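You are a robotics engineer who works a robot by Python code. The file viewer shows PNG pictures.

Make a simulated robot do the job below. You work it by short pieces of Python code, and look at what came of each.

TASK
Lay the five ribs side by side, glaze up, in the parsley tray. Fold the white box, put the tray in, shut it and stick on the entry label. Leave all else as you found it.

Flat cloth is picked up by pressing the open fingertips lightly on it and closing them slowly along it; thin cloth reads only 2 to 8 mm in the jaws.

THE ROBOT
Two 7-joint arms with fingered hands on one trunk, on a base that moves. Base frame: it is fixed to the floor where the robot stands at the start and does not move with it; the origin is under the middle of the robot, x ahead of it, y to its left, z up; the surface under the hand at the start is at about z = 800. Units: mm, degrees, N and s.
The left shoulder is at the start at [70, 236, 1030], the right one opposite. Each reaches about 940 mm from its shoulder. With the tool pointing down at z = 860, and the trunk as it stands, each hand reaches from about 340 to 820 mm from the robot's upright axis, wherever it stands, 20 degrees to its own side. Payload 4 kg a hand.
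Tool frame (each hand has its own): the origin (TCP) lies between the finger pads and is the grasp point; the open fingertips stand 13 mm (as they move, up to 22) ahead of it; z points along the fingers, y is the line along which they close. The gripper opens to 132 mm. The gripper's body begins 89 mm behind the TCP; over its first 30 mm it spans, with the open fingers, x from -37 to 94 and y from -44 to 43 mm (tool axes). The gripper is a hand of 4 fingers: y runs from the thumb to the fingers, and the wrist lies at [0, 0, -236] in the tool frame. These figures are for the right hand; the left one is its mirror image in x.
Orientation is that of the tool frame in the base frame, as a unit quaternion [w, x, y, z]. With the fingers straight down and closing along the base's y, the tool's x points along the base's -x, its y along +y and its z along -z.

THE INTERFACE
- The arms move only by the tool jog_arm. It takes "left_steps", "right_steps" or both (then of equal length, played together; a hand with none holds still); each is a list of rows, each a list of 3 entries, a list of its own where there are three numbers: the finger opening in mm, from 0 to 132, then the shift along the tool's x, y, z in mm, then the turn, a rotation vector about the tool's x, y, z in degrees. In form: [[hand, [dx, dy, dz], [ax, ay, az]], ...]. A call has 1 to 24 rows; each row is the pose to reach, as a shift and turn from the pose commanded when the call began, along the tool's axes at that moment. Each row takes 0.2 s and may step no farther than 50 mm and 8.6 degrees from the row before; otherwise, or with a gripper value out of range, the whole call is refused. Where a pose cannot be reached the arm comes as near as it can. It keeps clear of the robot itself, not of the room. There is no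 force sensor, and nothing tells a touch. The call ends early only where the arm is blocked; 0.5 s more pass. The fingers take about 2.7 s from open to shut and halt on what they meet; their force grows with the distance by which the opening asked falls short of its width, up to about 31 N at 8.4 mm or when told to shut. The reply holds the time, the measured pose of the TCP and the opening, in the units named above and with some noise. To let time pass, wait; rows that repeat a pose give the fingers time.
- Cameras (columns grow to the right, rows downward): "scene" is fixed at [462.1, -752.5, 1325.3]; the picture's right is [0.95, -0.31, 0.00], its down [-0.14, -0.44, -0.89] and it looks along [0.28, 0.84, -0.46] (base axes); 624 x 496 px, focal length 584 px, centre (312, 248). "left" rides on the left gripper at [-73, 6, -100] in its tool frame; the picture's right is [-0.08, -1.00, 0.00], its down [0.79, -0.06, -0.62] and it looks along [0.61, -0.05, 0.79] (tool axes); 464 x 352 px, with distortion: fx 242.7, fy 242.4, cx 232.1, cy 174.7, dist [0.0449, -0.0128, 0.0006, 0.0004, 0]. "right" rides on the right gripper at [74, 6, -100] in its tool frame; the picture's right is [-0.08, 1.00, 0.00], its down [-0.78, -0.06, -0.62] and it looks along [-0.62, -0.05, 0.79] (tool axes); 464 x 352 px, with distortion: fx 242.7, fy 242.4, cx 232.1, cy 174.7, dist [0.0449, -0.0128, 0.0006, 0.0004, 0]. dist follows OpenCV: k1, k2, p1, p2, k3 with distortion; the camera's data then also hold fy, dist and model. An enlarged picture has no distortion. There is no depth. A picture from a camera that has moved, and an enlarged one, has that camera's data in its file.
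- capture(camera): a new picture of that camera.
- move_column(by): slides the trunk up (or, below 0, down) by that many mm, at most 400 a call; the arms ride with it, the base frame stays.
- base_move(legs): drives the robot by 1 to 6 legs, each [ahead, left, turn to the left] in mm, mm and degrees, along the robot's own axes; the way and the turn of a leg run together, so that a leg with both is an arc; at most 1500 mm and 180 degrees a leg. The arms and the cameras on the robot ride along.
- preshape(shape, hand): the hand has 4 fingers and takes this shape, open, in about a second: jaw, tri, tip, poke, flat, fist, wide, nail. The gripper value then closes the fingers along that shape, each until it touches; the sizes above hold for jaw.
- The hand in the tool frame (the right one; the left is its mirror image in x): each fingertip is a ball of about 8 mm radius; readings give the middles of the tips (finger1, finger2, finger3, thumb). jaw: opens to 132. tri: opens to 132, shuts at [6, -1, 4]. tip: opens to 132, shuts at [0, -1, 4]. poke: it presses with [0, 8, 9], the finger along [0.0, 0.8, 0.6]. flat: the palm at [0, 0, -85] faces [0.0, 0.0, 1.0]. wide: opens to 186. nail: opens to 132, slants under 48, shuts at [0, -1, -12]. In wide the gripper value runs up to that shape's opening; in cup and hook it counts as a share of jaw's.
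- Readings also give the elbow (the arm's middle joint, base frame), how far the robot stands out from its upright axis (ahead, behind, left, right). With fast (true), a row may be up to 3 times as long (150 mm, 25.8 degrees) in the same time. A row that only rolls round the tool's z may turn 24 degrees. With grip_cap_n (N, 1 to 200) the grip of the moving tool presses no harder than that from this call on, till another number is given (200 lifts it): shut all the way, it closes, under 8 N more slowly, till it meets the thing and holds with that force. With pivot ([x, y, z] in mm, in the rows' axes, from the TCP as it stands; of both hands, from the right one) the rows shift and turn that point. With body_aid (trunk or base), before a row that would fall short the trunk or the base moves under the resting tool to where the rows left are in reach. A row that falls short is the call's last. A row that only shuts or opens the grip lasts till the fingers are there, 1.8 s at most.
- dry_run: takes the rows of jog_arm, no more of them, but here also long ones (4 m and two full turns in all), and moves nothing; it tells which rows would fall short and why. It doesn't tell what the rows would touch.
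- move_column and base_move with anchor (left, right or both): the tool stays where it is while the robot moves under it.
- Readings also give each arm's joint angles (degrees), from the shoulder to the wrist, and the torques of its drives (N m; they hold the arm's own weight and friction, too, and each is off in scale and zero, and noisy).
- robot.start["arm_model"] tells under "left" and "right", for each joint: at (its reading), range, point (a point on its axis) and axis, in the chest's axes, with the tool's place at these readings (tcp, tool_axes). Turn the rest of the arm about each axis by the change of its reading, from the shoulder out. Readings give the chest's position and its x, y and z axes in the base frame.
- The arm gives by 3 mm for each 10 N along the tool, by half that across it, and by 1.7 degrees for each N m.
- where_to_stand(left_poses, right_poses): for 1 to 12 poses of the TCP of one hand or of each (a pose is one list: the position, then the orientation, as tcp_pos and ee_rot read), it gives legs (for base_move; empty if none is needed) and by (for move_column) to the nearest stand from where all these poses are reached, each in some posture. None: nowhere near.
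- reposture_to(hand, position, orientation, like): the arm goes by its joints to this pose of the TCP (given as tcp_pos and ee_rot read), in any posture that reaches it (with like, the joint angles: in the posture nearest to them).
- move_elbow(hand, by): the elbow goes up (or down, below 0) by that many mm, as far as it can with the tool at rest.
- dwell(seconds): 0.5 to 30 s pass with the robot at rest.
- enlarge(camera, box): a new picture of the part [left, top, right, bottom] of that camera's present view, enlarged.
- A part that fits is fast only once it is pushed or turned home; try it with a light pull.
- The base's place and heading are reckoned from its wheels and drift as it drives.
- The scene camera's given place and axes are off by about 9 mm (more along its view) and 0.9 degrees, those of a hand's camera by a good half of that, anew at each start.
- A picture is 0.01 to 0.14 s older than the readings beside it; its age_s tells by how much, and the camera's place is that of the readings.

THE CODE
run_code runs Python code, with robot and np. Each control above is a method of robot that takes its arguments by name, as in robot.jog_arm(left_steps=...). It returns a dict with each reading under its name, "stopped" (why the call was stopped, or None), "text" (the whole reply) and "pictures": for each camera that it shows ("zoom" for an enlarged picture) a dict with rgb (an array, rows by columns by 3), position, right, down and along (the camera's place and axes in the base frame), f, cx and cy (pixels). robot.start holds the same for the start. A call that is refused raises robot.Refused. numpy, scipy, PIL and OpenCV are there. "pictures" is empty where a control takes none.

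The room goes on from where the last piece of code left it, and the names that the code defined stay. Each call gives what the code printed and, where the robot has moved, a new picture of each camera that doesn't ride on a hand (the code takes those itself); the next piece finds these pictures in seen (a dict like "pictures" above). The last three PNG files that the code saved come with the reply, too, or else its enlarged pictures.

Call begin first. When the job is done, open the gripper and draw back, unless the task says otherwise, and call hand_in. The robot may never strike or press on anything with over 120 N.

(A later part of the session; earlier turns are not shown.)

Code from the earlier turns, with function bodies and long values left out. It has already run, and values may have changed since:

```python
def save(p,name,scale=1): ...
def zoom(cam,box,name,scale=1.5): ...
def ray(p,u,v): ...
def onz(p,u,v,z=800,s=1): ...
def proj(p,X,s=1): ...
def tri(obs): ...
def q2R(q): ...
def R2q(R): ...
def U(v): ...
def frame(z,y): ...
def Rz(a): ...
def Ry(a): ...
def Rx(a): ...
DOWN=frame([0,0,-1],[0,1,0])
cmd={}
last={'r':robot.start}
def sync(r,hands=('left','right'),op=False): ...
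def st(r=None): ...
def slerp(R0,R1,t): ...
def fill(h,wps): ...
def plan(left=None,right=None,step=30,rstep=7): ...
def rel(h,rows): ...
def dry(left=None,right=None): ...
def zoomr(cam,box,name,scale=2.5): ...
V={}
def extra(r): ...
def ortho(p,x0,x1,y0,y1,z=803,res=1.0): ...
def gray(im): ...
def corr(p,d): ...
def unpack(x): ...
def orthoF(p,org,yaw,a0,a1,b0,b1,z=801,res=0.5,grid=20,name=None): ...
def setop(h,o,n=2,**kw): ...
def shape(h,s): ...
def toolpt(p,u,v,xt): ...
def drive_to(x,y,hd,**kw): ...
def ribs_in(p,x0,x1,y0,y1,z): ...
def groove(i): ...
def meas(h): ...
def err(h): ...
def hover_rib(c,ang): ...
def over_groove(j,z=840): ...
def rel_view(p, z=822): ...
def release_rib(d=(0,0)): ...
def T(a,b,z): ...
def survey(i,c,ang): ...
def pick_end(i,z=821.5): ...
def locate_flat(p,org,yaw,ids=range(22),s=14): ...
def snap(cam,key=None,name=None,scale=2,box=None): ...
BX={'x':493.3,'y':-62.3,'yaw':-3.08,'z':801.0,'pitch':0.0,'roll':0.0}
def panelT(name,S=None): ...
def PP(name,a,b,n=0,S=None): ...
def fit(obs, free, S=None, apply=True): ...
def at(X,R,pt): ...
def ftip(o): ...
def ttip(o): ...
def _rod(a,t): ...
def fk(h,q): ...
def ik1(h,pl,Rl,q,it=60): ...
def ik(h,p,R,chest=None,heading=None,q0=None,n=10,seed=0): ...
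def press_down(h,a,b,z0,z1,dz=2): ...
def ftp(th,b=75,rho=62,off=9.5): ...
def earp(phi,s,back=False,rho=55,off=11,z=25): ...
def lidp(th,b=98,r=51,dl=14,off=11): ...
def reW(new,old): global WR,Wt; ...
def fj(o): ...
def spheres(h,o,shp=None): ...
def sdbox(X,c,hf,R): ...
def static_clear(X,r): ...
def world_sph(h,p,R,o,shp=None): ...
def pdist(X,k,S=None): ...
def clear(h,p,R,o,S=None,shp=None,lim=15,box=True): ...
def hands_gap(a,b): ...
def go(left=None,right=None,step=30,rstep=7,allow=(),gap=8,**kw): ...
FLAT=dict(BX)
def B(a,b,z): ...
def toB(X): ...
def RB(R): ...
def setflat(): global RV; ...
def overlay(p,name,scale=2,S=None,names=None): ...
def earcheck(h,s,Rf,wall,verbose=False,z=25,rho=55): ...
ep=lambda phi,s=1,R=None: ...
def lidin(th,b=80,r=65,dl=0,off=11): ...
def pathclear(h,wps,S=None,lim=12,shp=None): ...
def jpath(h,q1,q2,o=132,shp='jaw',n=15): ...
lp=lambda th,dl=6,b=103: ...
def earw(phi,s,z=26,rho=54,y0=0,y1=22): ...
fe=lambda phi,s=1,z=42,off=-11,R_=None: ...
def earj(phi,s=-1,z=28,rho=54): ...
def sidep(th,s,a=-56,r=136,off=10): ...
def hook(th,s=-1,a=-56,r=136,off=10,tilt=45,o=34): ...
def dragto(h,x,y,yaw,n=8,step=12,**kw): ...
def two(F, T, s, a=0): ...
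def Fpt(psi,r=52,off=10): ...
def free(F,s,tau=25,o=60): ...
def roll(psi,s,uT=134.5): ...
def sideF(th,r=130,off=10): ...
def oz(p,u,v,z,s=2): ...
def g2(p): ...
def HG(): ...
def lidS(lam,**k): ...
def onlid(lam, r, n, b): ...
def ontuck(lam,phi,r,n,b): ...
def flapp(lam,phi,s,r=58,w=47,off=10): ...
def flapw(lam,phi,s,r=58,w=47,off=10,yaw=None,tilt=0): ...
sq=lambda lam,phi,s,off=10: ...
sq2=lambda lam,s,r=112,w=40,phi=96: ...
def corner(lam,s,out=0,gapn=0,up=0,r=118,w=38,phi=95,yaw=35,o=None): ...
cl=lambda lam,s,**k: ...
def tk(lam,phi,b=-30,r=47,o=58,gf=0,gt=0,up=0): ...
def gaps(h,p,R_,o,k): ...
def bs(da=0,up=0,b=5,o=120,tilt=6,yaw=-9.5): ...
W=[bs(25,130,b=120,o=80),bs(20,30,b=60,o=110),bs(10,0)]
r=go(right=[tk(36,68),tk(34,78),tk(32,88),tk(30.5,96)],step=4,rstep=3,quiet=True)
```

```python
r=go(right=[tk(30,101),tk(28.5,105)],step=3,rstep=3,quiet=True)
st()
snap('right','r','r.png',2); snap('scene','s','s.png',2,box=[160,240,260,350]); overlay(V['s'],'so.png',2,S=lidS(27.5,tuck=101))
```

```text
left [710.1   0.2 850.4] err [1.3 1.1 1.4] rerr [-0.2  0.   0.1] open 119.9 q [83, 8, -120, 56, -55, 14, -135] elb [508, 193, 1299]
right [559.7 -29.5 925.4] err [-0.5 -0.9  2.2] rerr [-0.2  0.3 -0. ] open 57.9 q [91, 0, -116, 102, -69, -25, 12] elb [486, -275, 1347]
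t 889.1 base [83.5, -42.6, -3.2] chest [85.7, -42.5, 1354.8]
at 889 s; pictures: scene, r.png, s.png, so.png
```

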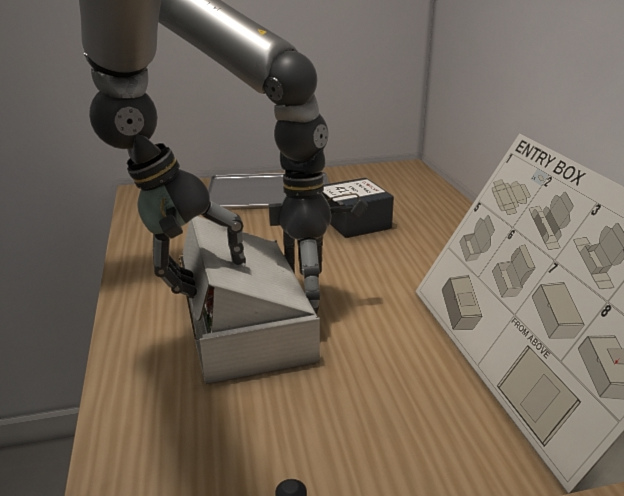

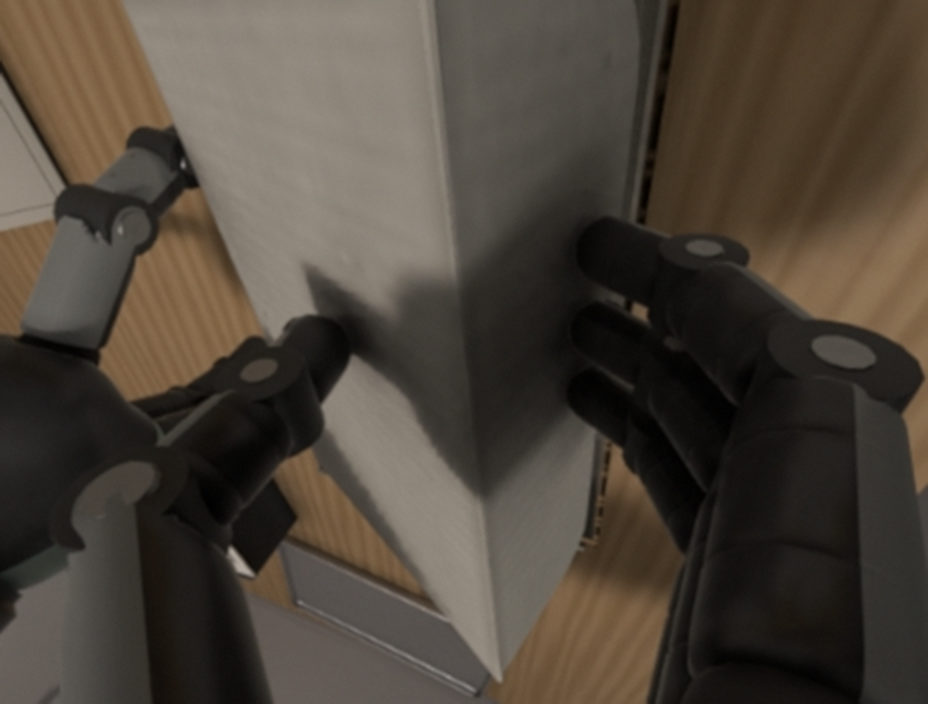

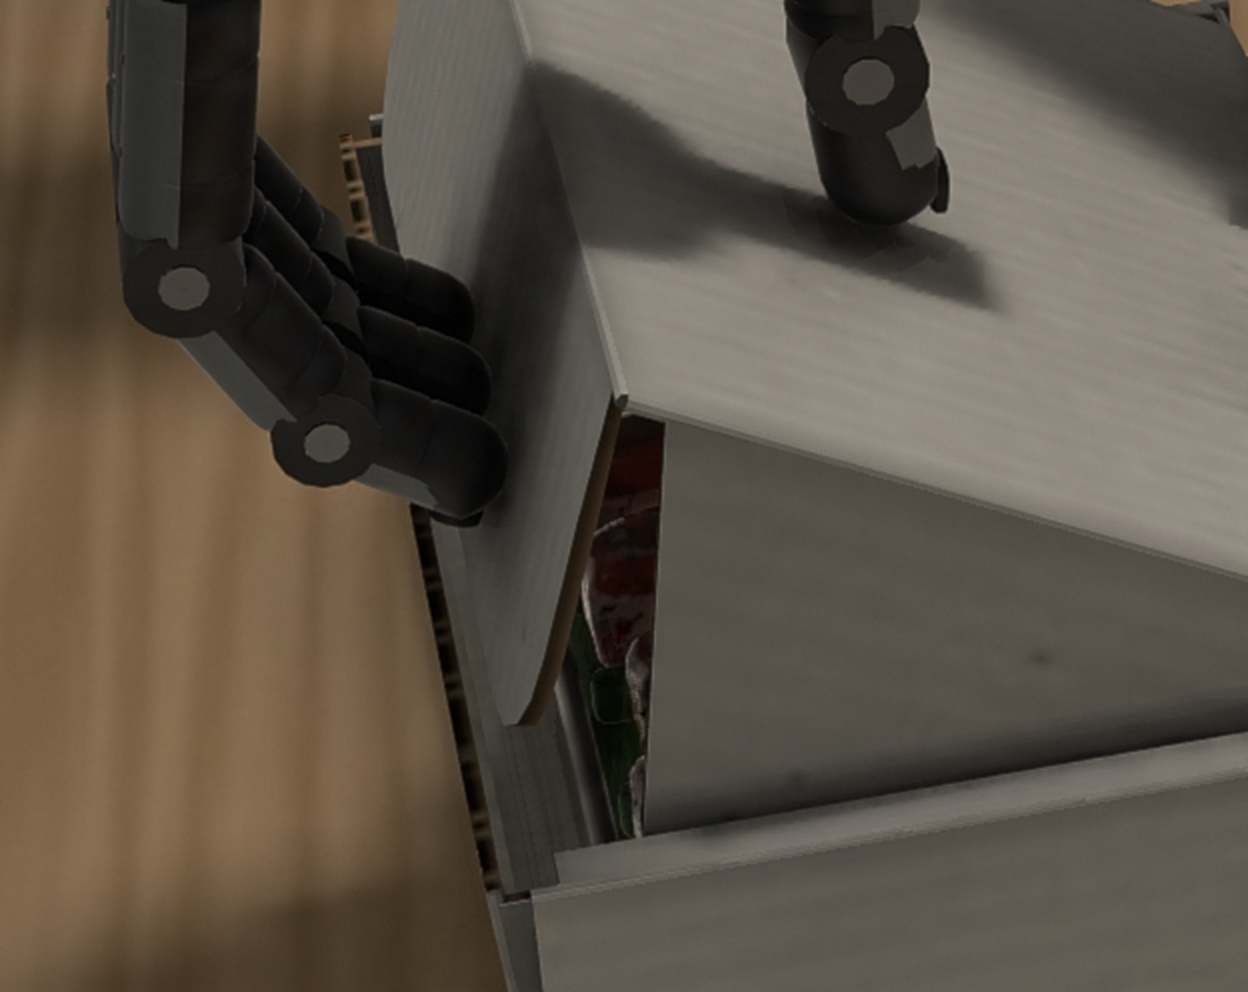

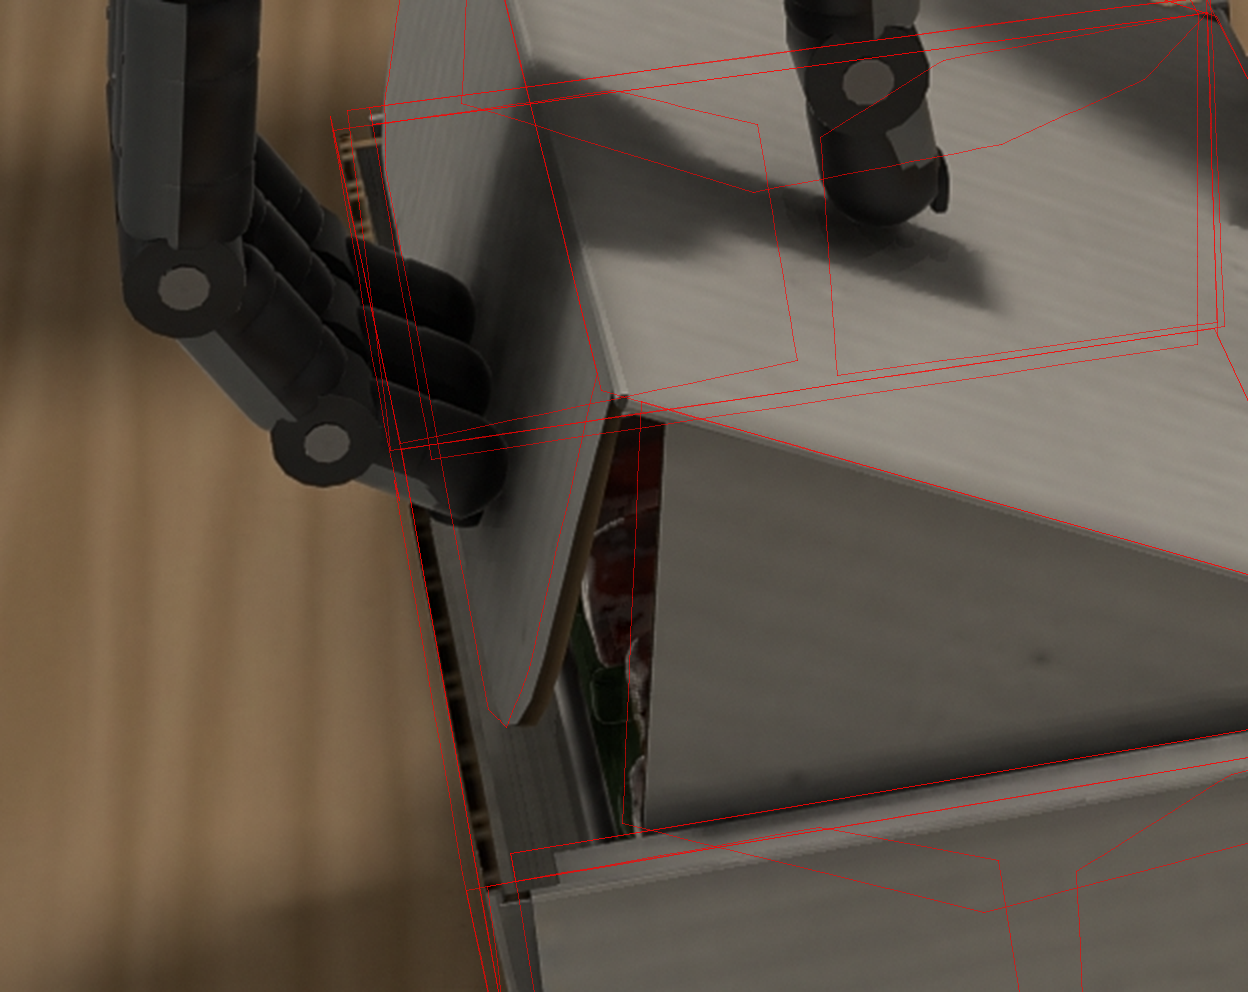

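```python
r=go(right=[tk(26,105),tk(23,104)],step=3,rstep=3,quiet=True)
st()
snap('right','r','r.png',2); snap('scene','s','s.png',2,box=[160,240,260,350])
```

```text
left [710.2   0.  850.5] err [1.4 0.9 1.5] rerr [-0.2  0.   0.1] open 120.4 q [83, 8, -120, 56, -55, 14, -135] elb [508, 193, 1299]
right [555.5 -31.2 912.1] err [ 0.1 -2.8  0.6] rerr [-0.1  0.4  0.1] open 57.5 q [89, -2, -119, 103, -70, -33, 16] elb [486, -257, 1338]
t 890.6 base [83.5, -42.7, -3.2] chest [85.7, -42.6, 1354.8]
at 891 s; pictures: scene, r.png, s.png
```

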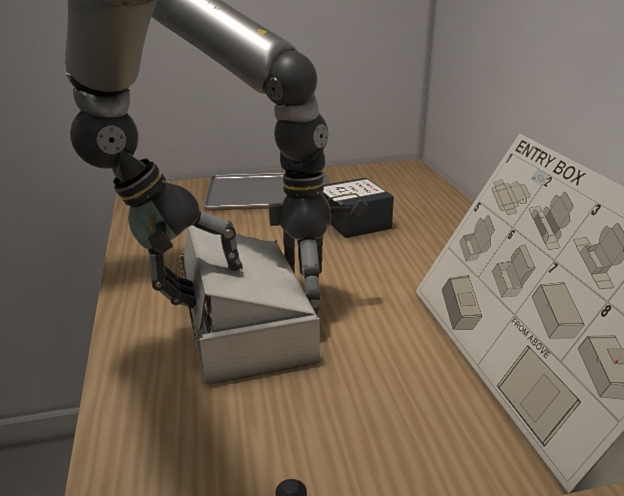

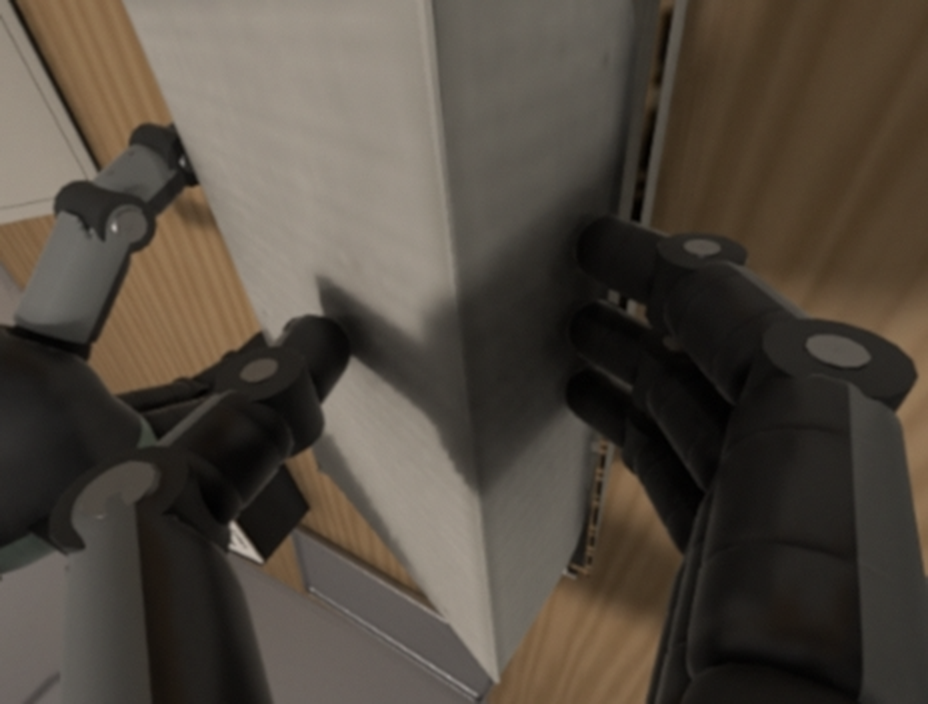

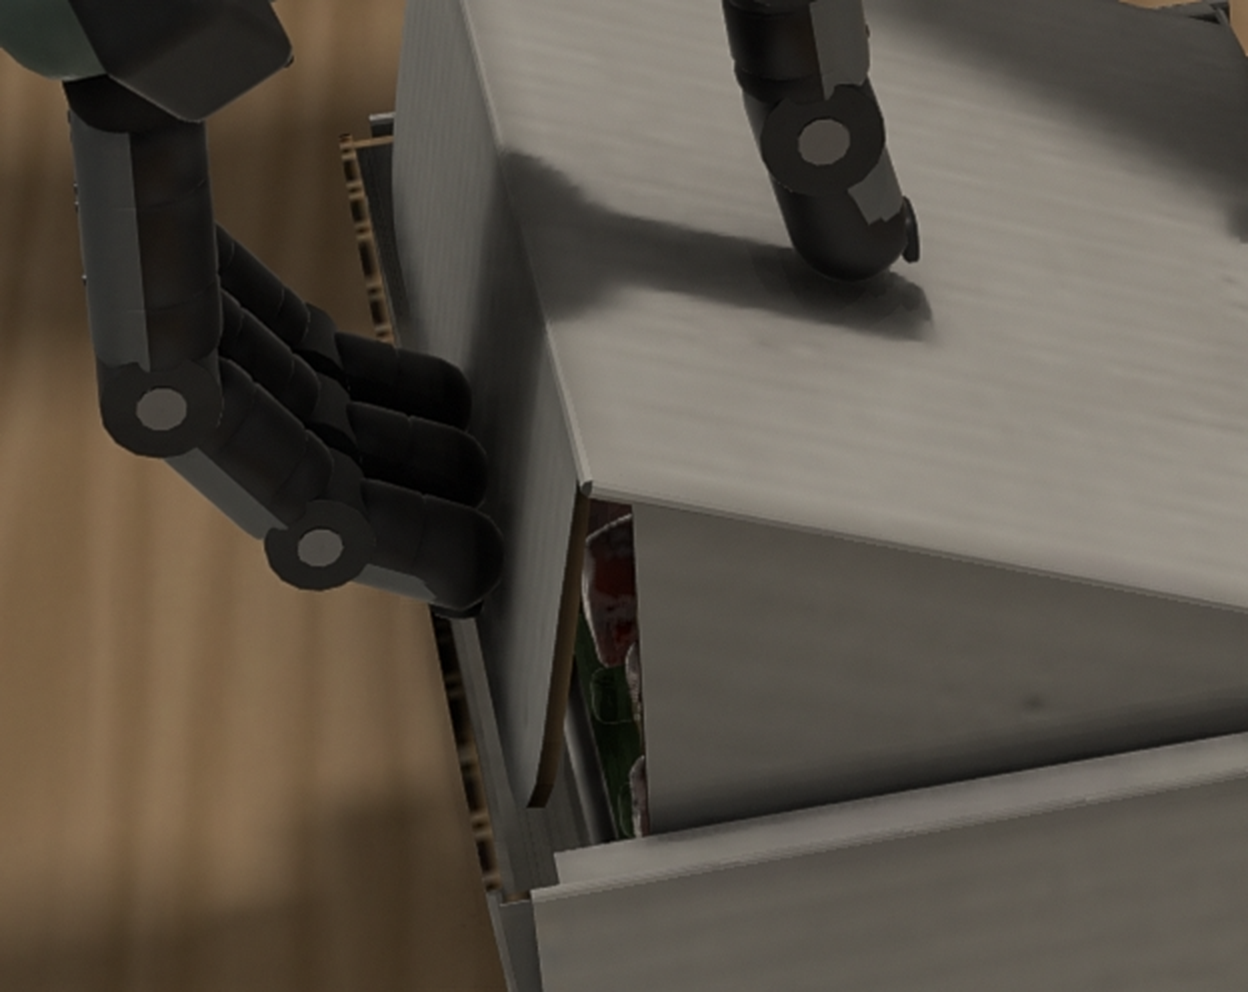

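```python
tk(23,104); RL=tk.rl; print(RL, cmd['right'][1].apply([0,0,1]))
def tp(lam,tilt,o=58,rl=None,b=-30,n=9.5):
    t=np.radians(tilt); R_=RB(frame(np.array([np.sin(t),0,-np.cos(t)]),np.array([-np.cos(t),0,-np.sin(t)])))
    return (at(onlid(lam,rl or RL,n,b),R_,ttip(o)),R_,o)
W=[tp(22,22,62),tp(20,14,68),tp(16,6,72),tp(12,0,72)]
for w,l in zip(W,(22,20,16,12)): print(clear('right',*w,S=lidS(l,tuck=90+l*0.4)))
r=go(right=W,step=3,rstep=3,quiet=True)
st()
snap('right','r','r.png',2); snap('scene','s','s.png',2,box=[150,200,370,400])
```

```text
103.5774859485451 [ 0.453 -0.022 -0.891]
{'front': (8, 'fT'), 'lid': (-1, 'tT'), 'tuck': (2, 'fT')}
{'lid': (-1, 'tT'), 'tuck': (14, 'fT')}
{'lid': (-1, 'tT')}
{'lid': (-2, 'tT')}
left [710.3  -0.3 850.5] err [1.5 0.6 1.5] rerr [-0.3  0.   0.1] open 121.5 q [83, 8, -120, 56, -55, 14, -135] elb [508, 193, 1299]
right [542.8 -29.3 912.8] err [ 4.2 -1.7  2.5] rerr [-0.3 -0.4 -0.1] open 73.7 q [88, 2, -111, 90, -69, -3, -2] elb [486, -288, 1333]
t 893.1 base [83.5, -42.7, -3.2] chest [87.2, -42.5, 1354.5]
at 893 s; pictures: scene, r.png, s.png
```

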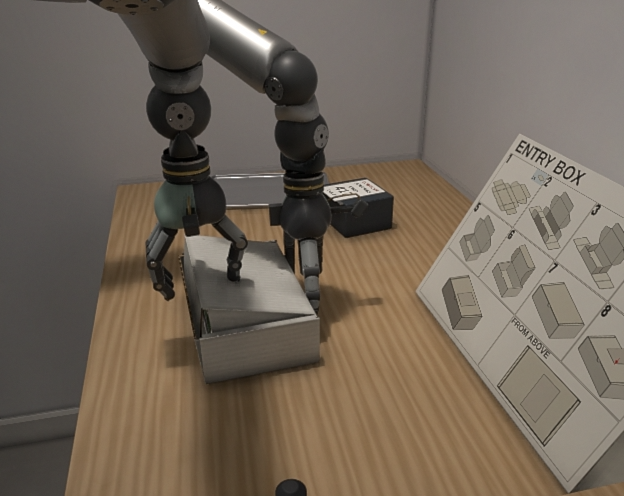

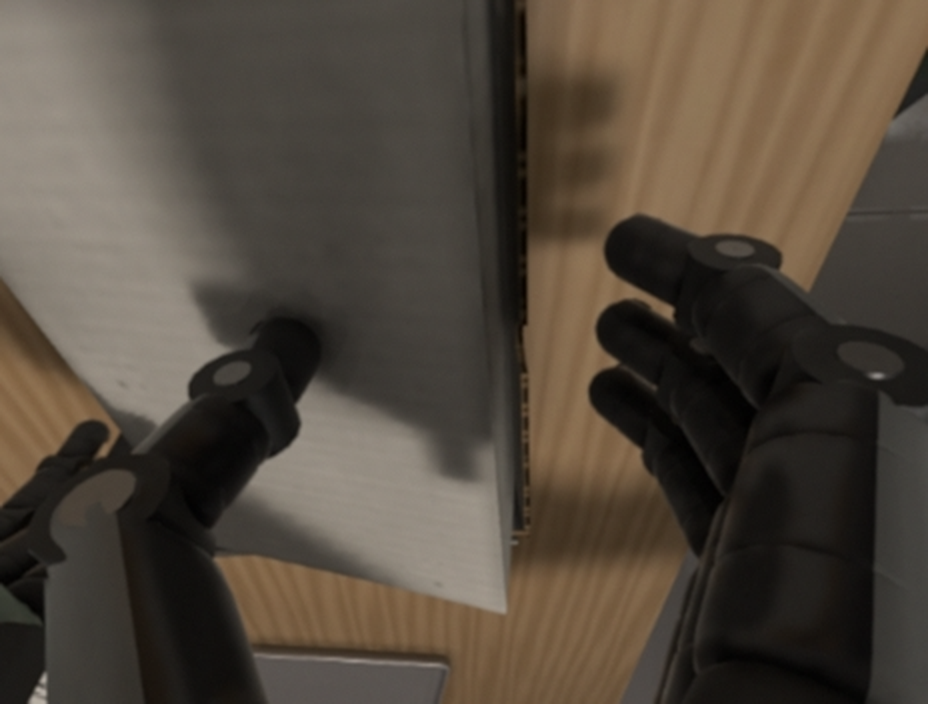

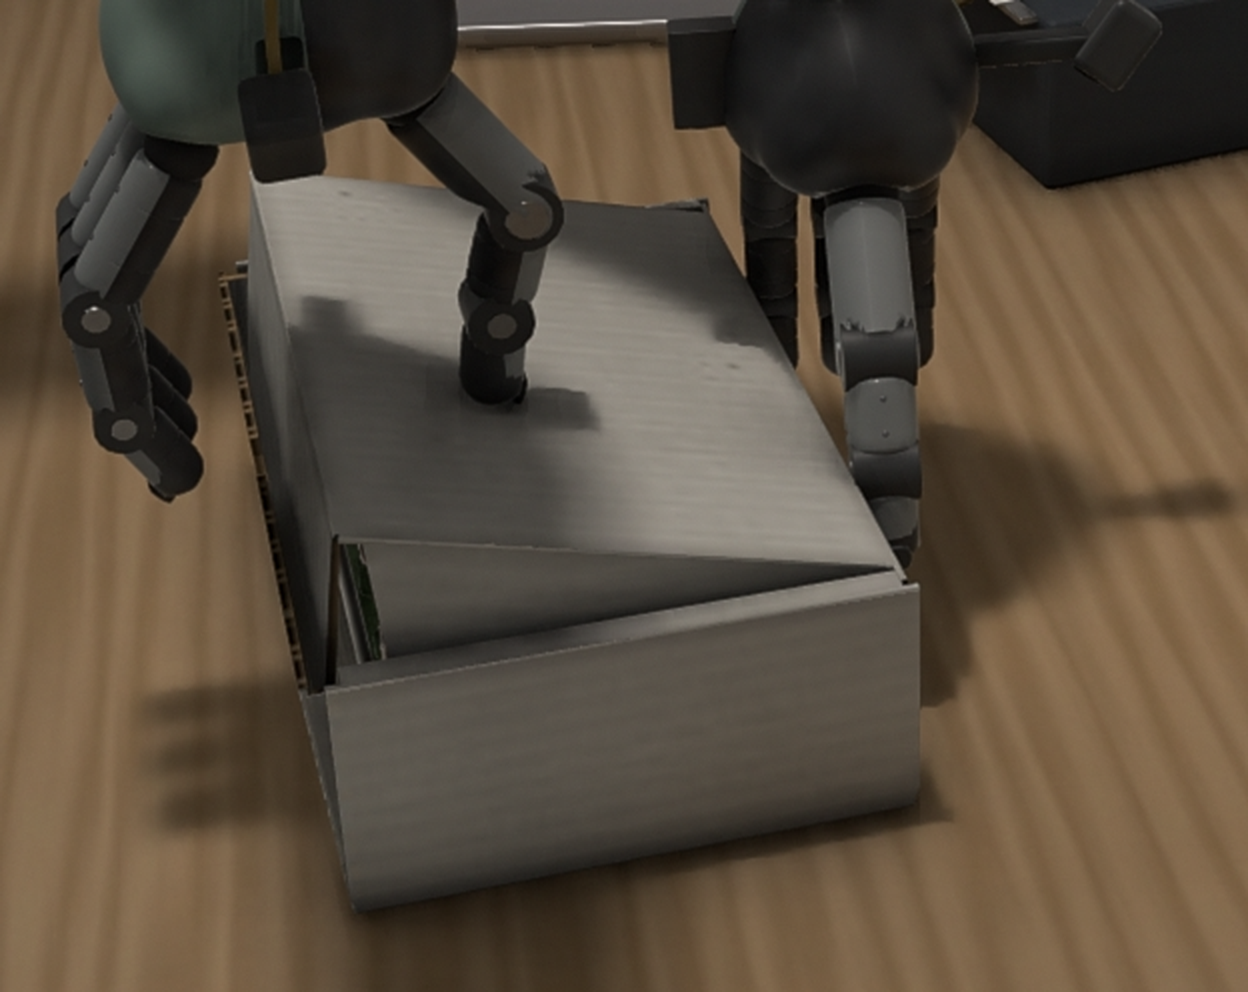

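```python
RL=100.5
r=go(right=[tp(9,0,72),tp(6,0,72),tp(4,0,72)],step=3,rstep=3,quiet=True)
st()
snap('scene','s','s.png',2,box=[150,200,370,400])
```

```text
left [710.3   0.1 850.3] err [1.5 1.  1.3] rerr [-0.2  0.   0.1] open 120.4 q [83, 8, -120, 56, -55, 14, -135] elb [508, 193, 1299]
right [540.9 -28.6 896.4] err [ 2.5 -1.   0.4] rerr [-0.3 -0.4 -0.1] open 70.8 q [87, 2, -112, 89, -68, -4, -3] elb [484, -286, 1324]
t 894.8 base [83.5, -42.6, -3.2] chest [87.1, -42.5, 1354.4]
at 895 s; pictures: scene, s.png
```

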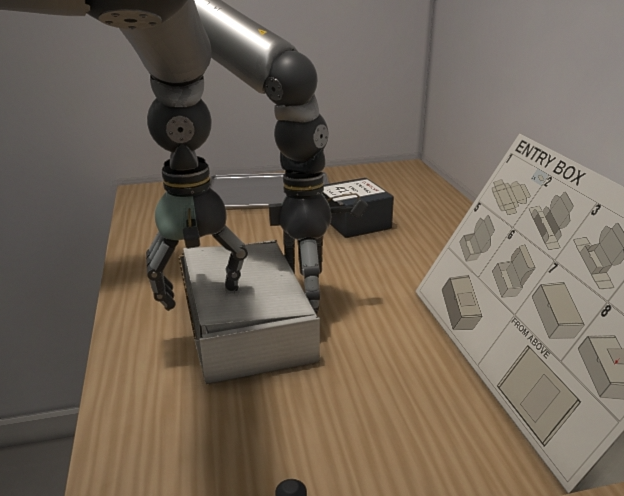

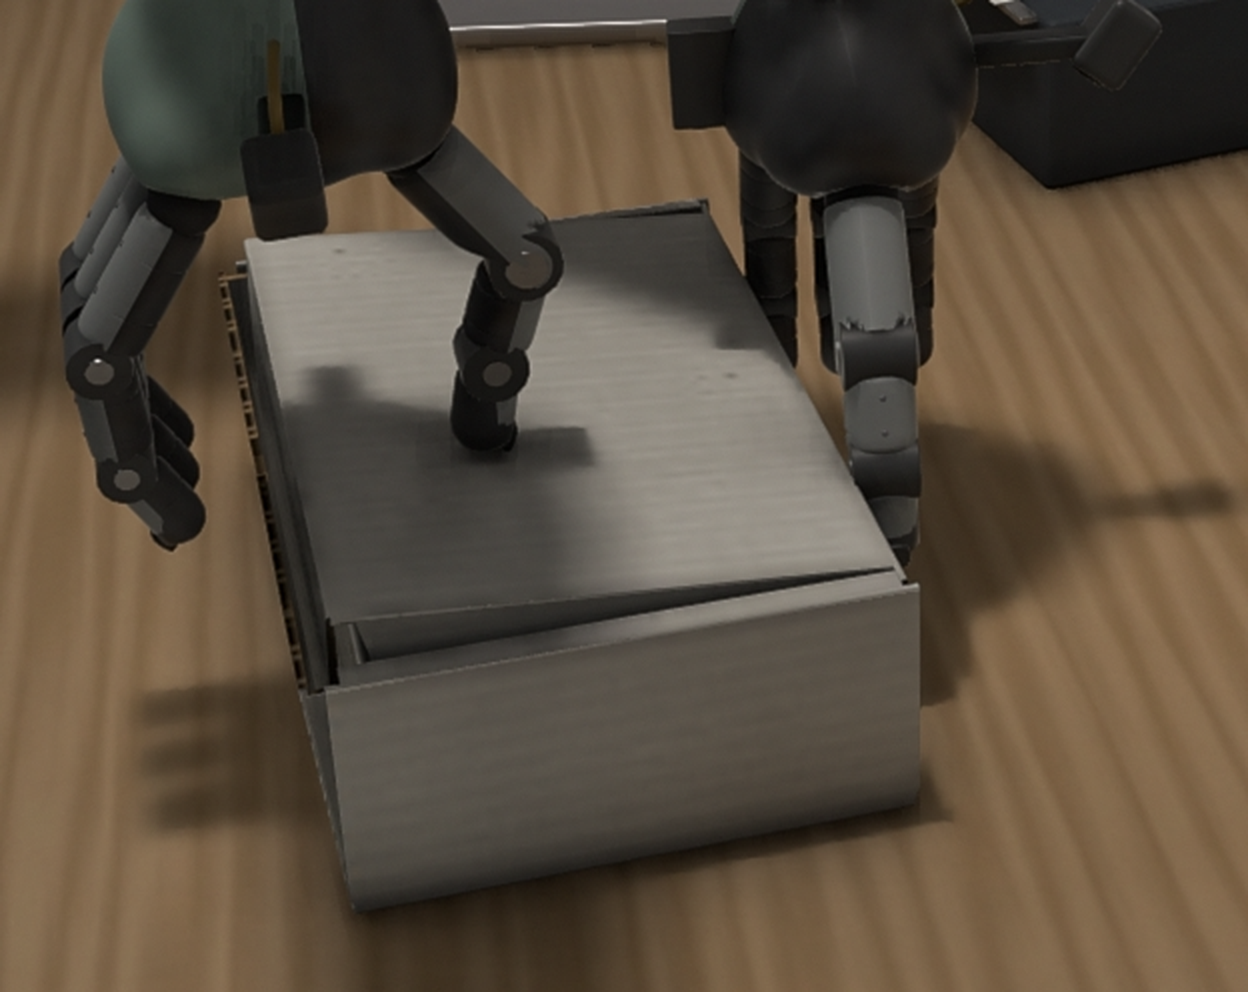

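```python
r=go(right=[tp(1.5,0,72),tp(-0.8,0,72)],step=2,rstep=3,quiet=True)
st()
snap('right','r','r.png',2);snap('scene','s','s.png',2,box=[150,200,370,400])
```

```text
left [710.3   0.1 850.4] err [1.5 1.  1.4] rerr [-0.2  0.   0.1] open 120.4 q [83, 8, -120, 56, -55, 14, -135] elb [508, 193, 1299]
right [537.9 -30.  889.1] err [ 0.6 -2.5  1.5] rerr [-0.1 -0.2 -0. ] open 71.5 q [86, 2, -113, 89, -67, -4, -4] elb [488, -282, 1316]
t 896.5 base [83.5, -42.6, -3.2] chest [86.9, -42.3, 1354.5]
at 896 s; pictures: scene, r.png, s.png
```

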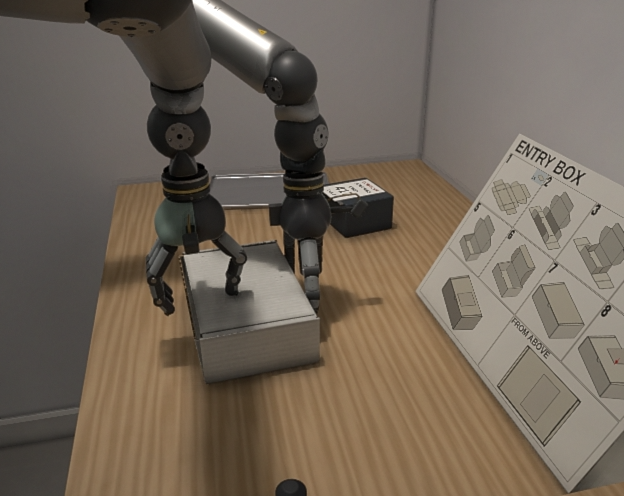

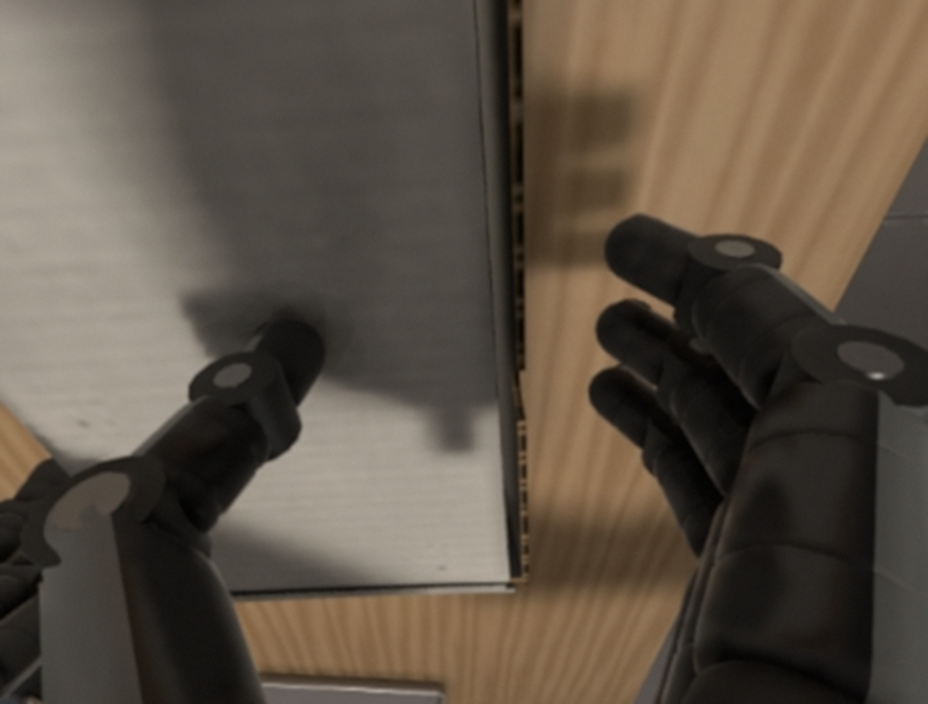

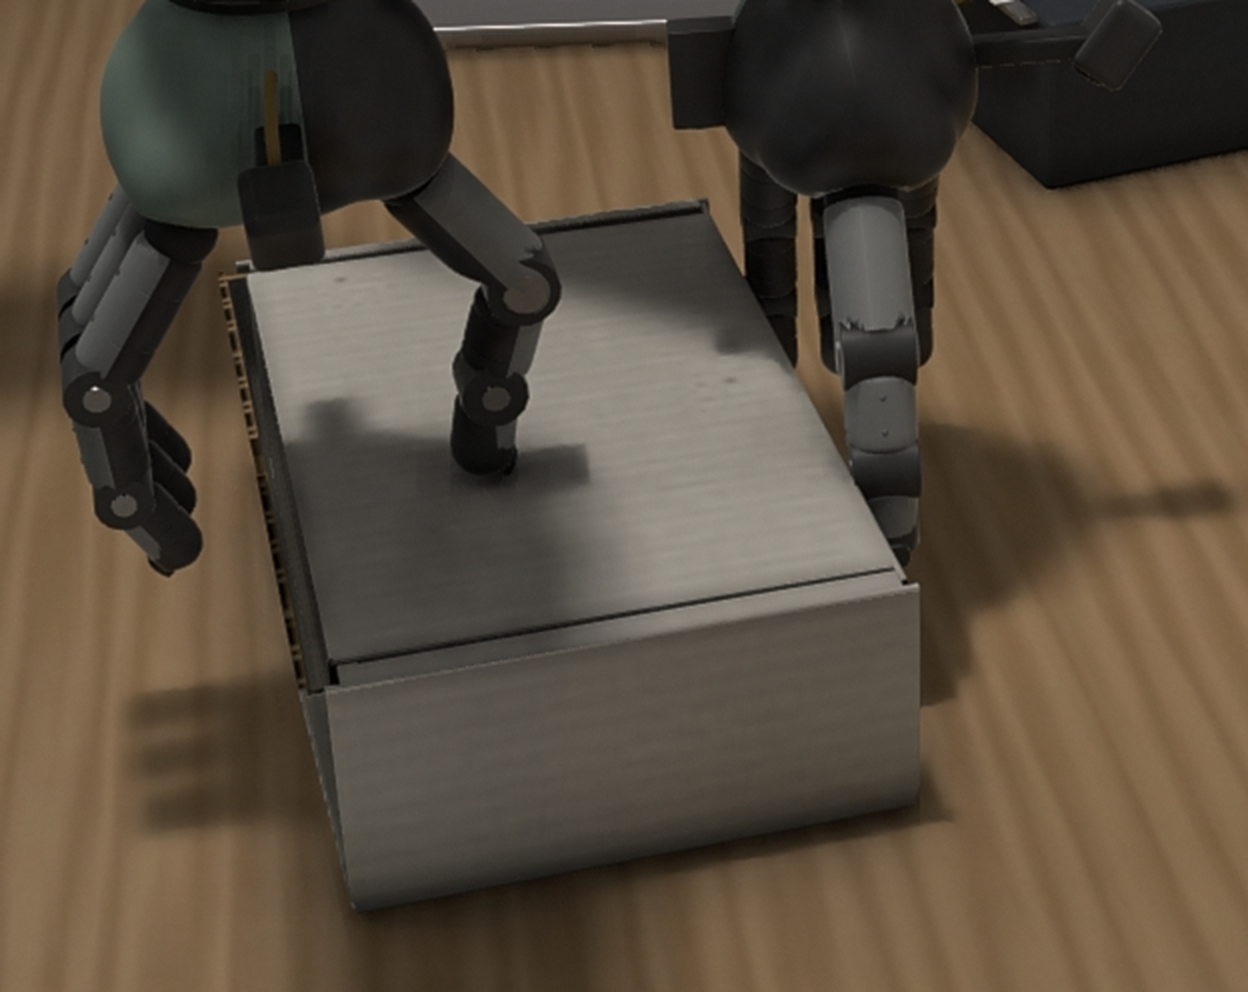

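```python
r=go(right=[tp(-1.8,0,72)],step=2,rstep=3,quiet=True); st()
r=go(right=[tp(3,0,72),tp(10,0,72)],step=3,rstep=3,quiet=True)
snap('scene','s0','s0.png',2,box=[150,200,370,400])
r=robot.dwell(seconds=4); last['r']=r
snap('scene','s','s.png',2,box=[150,200,370,400]);snap('right','r','r.png',2)
```

```text
left [710.3  -0.1 850.6] err [1.5 0.8 1.6] rerr [-0.3  0.   0.1] open 121.5 q [83, 8, -120, 56, -55, 14, -135] elb [508, 193, 1299]
right [537.6 -28.8 888.1] err [ 0.4 -1.3  2.3] rerr [-0.1 -0.2 -0. ] open 72.0 q [86, 2, -113, 88, -67, -4, -4] elb [487, -282, 1316]
t 897.1 base [83.5, -42.6, -3.2] chest [86.9, -42.3, 1354.5]
at 904 s; pictures: scene, s0.png, s.png, r.png
```

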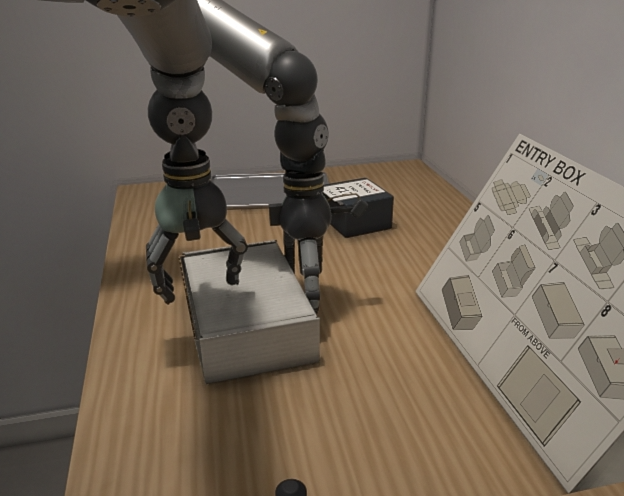

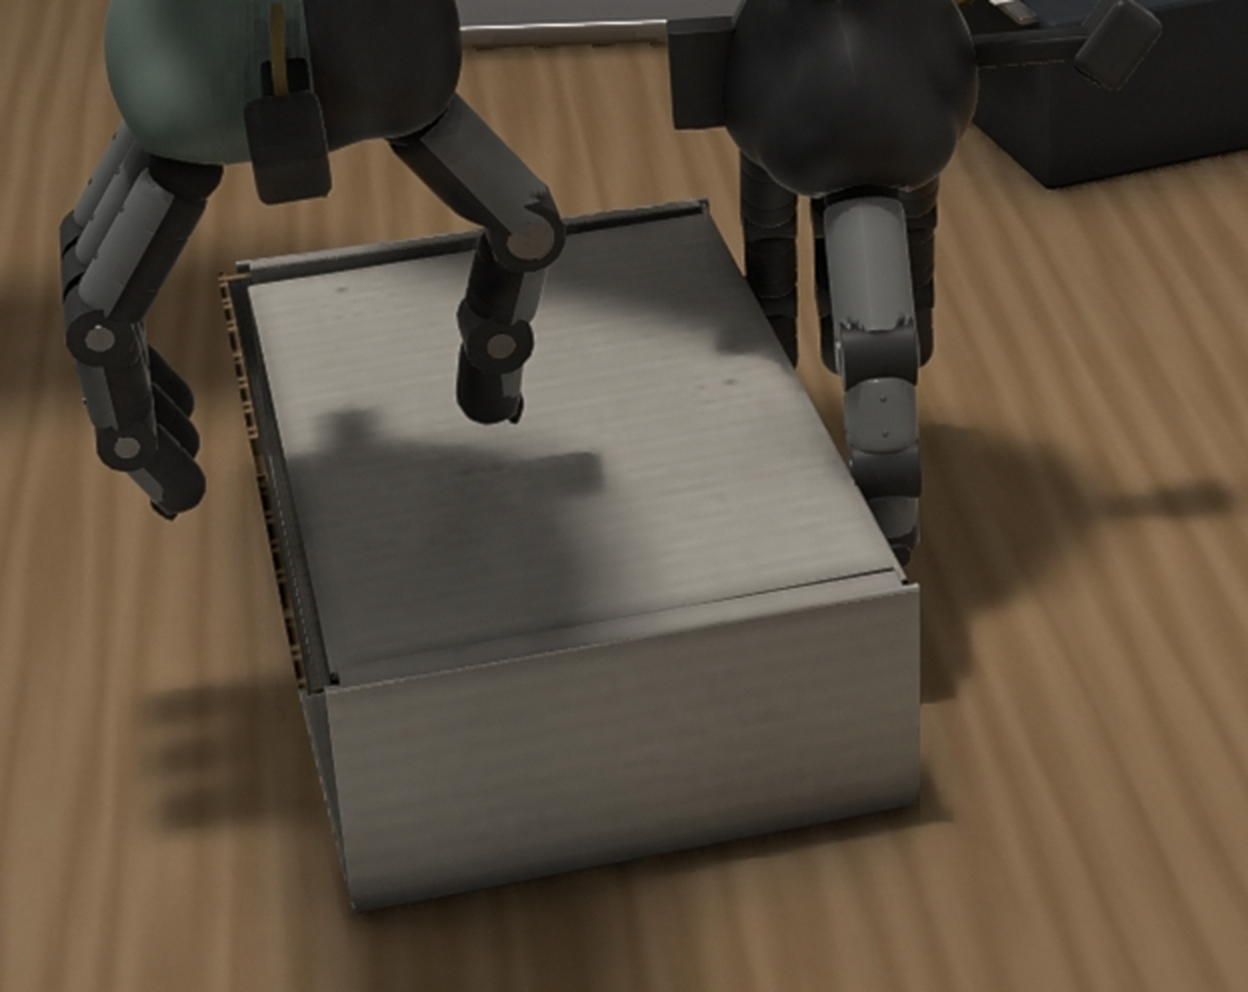

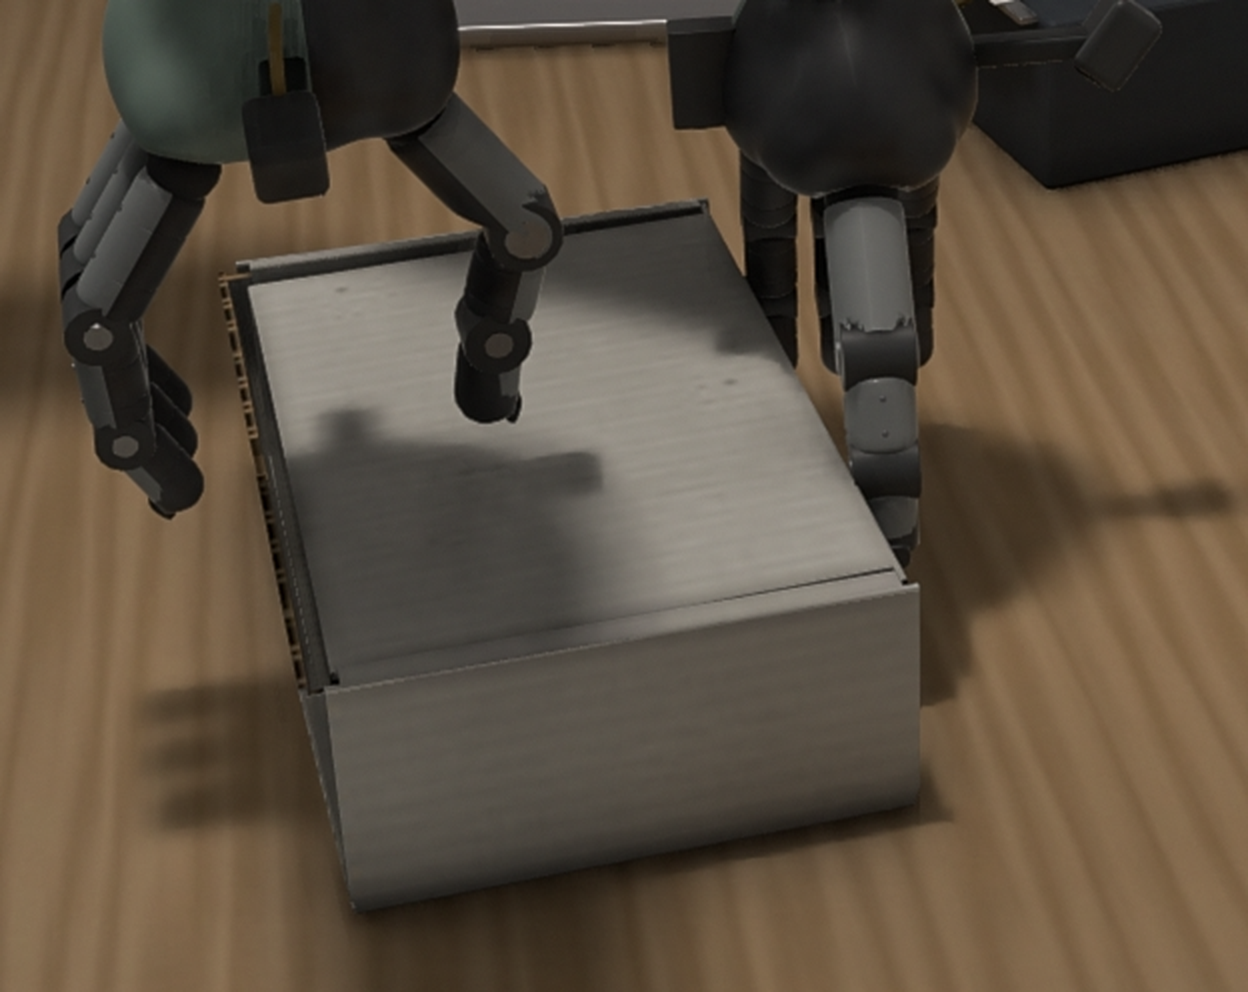

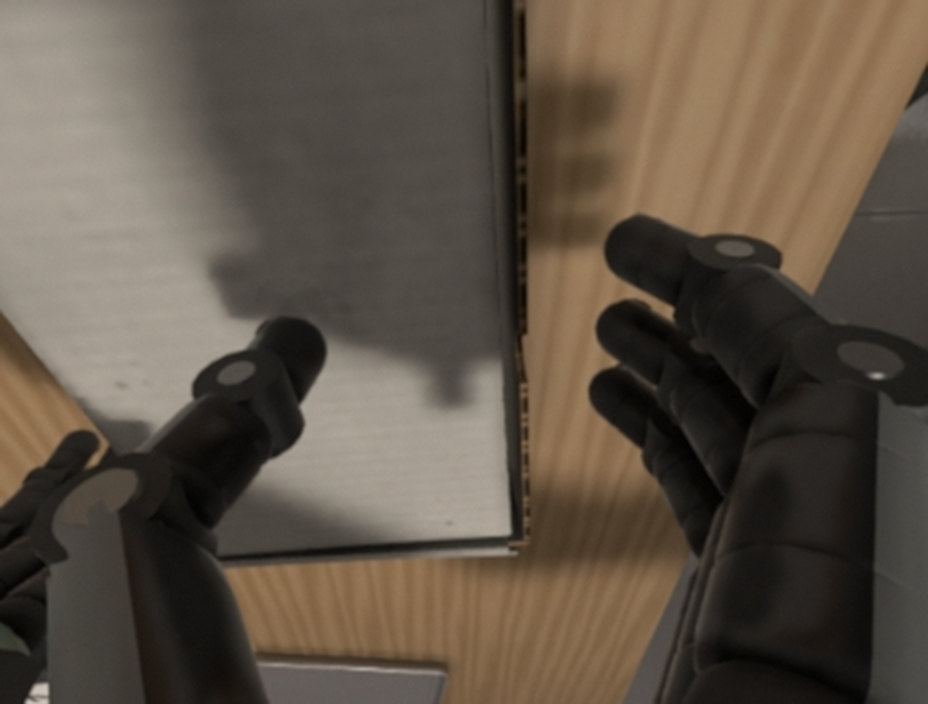

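```python
BX.update(x=607.2,yaw=-2.2,lid=91.5,tuck=88); 
try: setflat()
except Exception as e: print(e)
print(BX, FLAT)
```

```text
{'x': 607.2, 'y': -0.8, 'yaw': -2.2, 'z': 801.5, 'pitch': 0, 'roll': 0, 'front': 86, 'back': 89.5, 'lid': 91.5, 'tuck': 88, 'fearL': 90, 'bearL': 90, 'sideL': 90, 'spineL': 90, 'innerL': 90, 'flapL': 86.5, 'fearR': 90, 'bearR': 90, 'sideR': 90, 'spineR': 90, 'innerR': 90, 'flapR': 86.4} {'x': 607.2, 'y': -0.8, 'yaw': -2.2, 'z': 801.5, 'pitch': 0.0, 'roll': 0.0, 'front': 85.4, 'back': 0.0, 'lid': 0.0, 'tuck': 0.0, 'fearL': 100.2, 'bearL': 0.0, 'sideL': 0.0, 'spineL': 0.0, 'innerL': 0.0, 'flapL': 0.0, 'fearR': 93.2, 'bearR': 0.0, 'sideR': 0.0, 'spineR': 0.0, 'innerR': 0.0, 'flapR': 0.0}
at 904 s; pictures: none, as the robot has not moved
```

```python
def fw(a,z=61,tilt=30,o=64,b=-20):
    t=np.radians(tilt); R_=RB(frame(np.array([np.sin(t),0,-np.cos(t)]),np.array([-np.cos(t),0,-np.sin(t)])))
    return (at(B(a,b,z),R_,ftip(o)),R_,o)
W=[fw(-106,80,15,68),fw(-100),fw(-94)]
pathclear('right',W); print(clear('right',*fw(-86)),hands_gap(cmd['left'],fw(-86)))
r=go(right=W,step=8,rstep=5,quiet=True)
r=go(right=[fw(-86)],step=2,quiet=True); st()
snap('scene','s0','s0.png',2,box=[150,200,370,400])
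r=go(right=[fw(-104)],step=4,quiet=True)
snap('scene','s','s.png',2,box=[150,200,370,400])
```

```text
path 7 {'front': (0, 'fT', 6), 'tuck': (9, 'fT', 6)}
{'front': (-8, 'fT'), 'lid': (8, 'fT'), 'tuck': (1, 'fT')} (58, 'body', 't1')
left [710.2   0.2 850.5] err [1.4 1.1 1.5] rerr [-0.3  0.  -0. ] open 120.6 q [82, 8, -120, 55, -54, 14, -136] elb [508, 193, 1301]
right [554.2 -20.9 886.3] err [ 1.9 -2.2  0.5] rerr [-0.   0.3 -0.2] open 64.7 q [84, -5, -122, 100, -68, -39, 16] elb [480, -241, 1315]
t 907.0 base [83.4, -42.6, -3.2] chest [86.8, -41.6, 1362.9]
at 908 s; pictures: scene, s0.png, s.png
```

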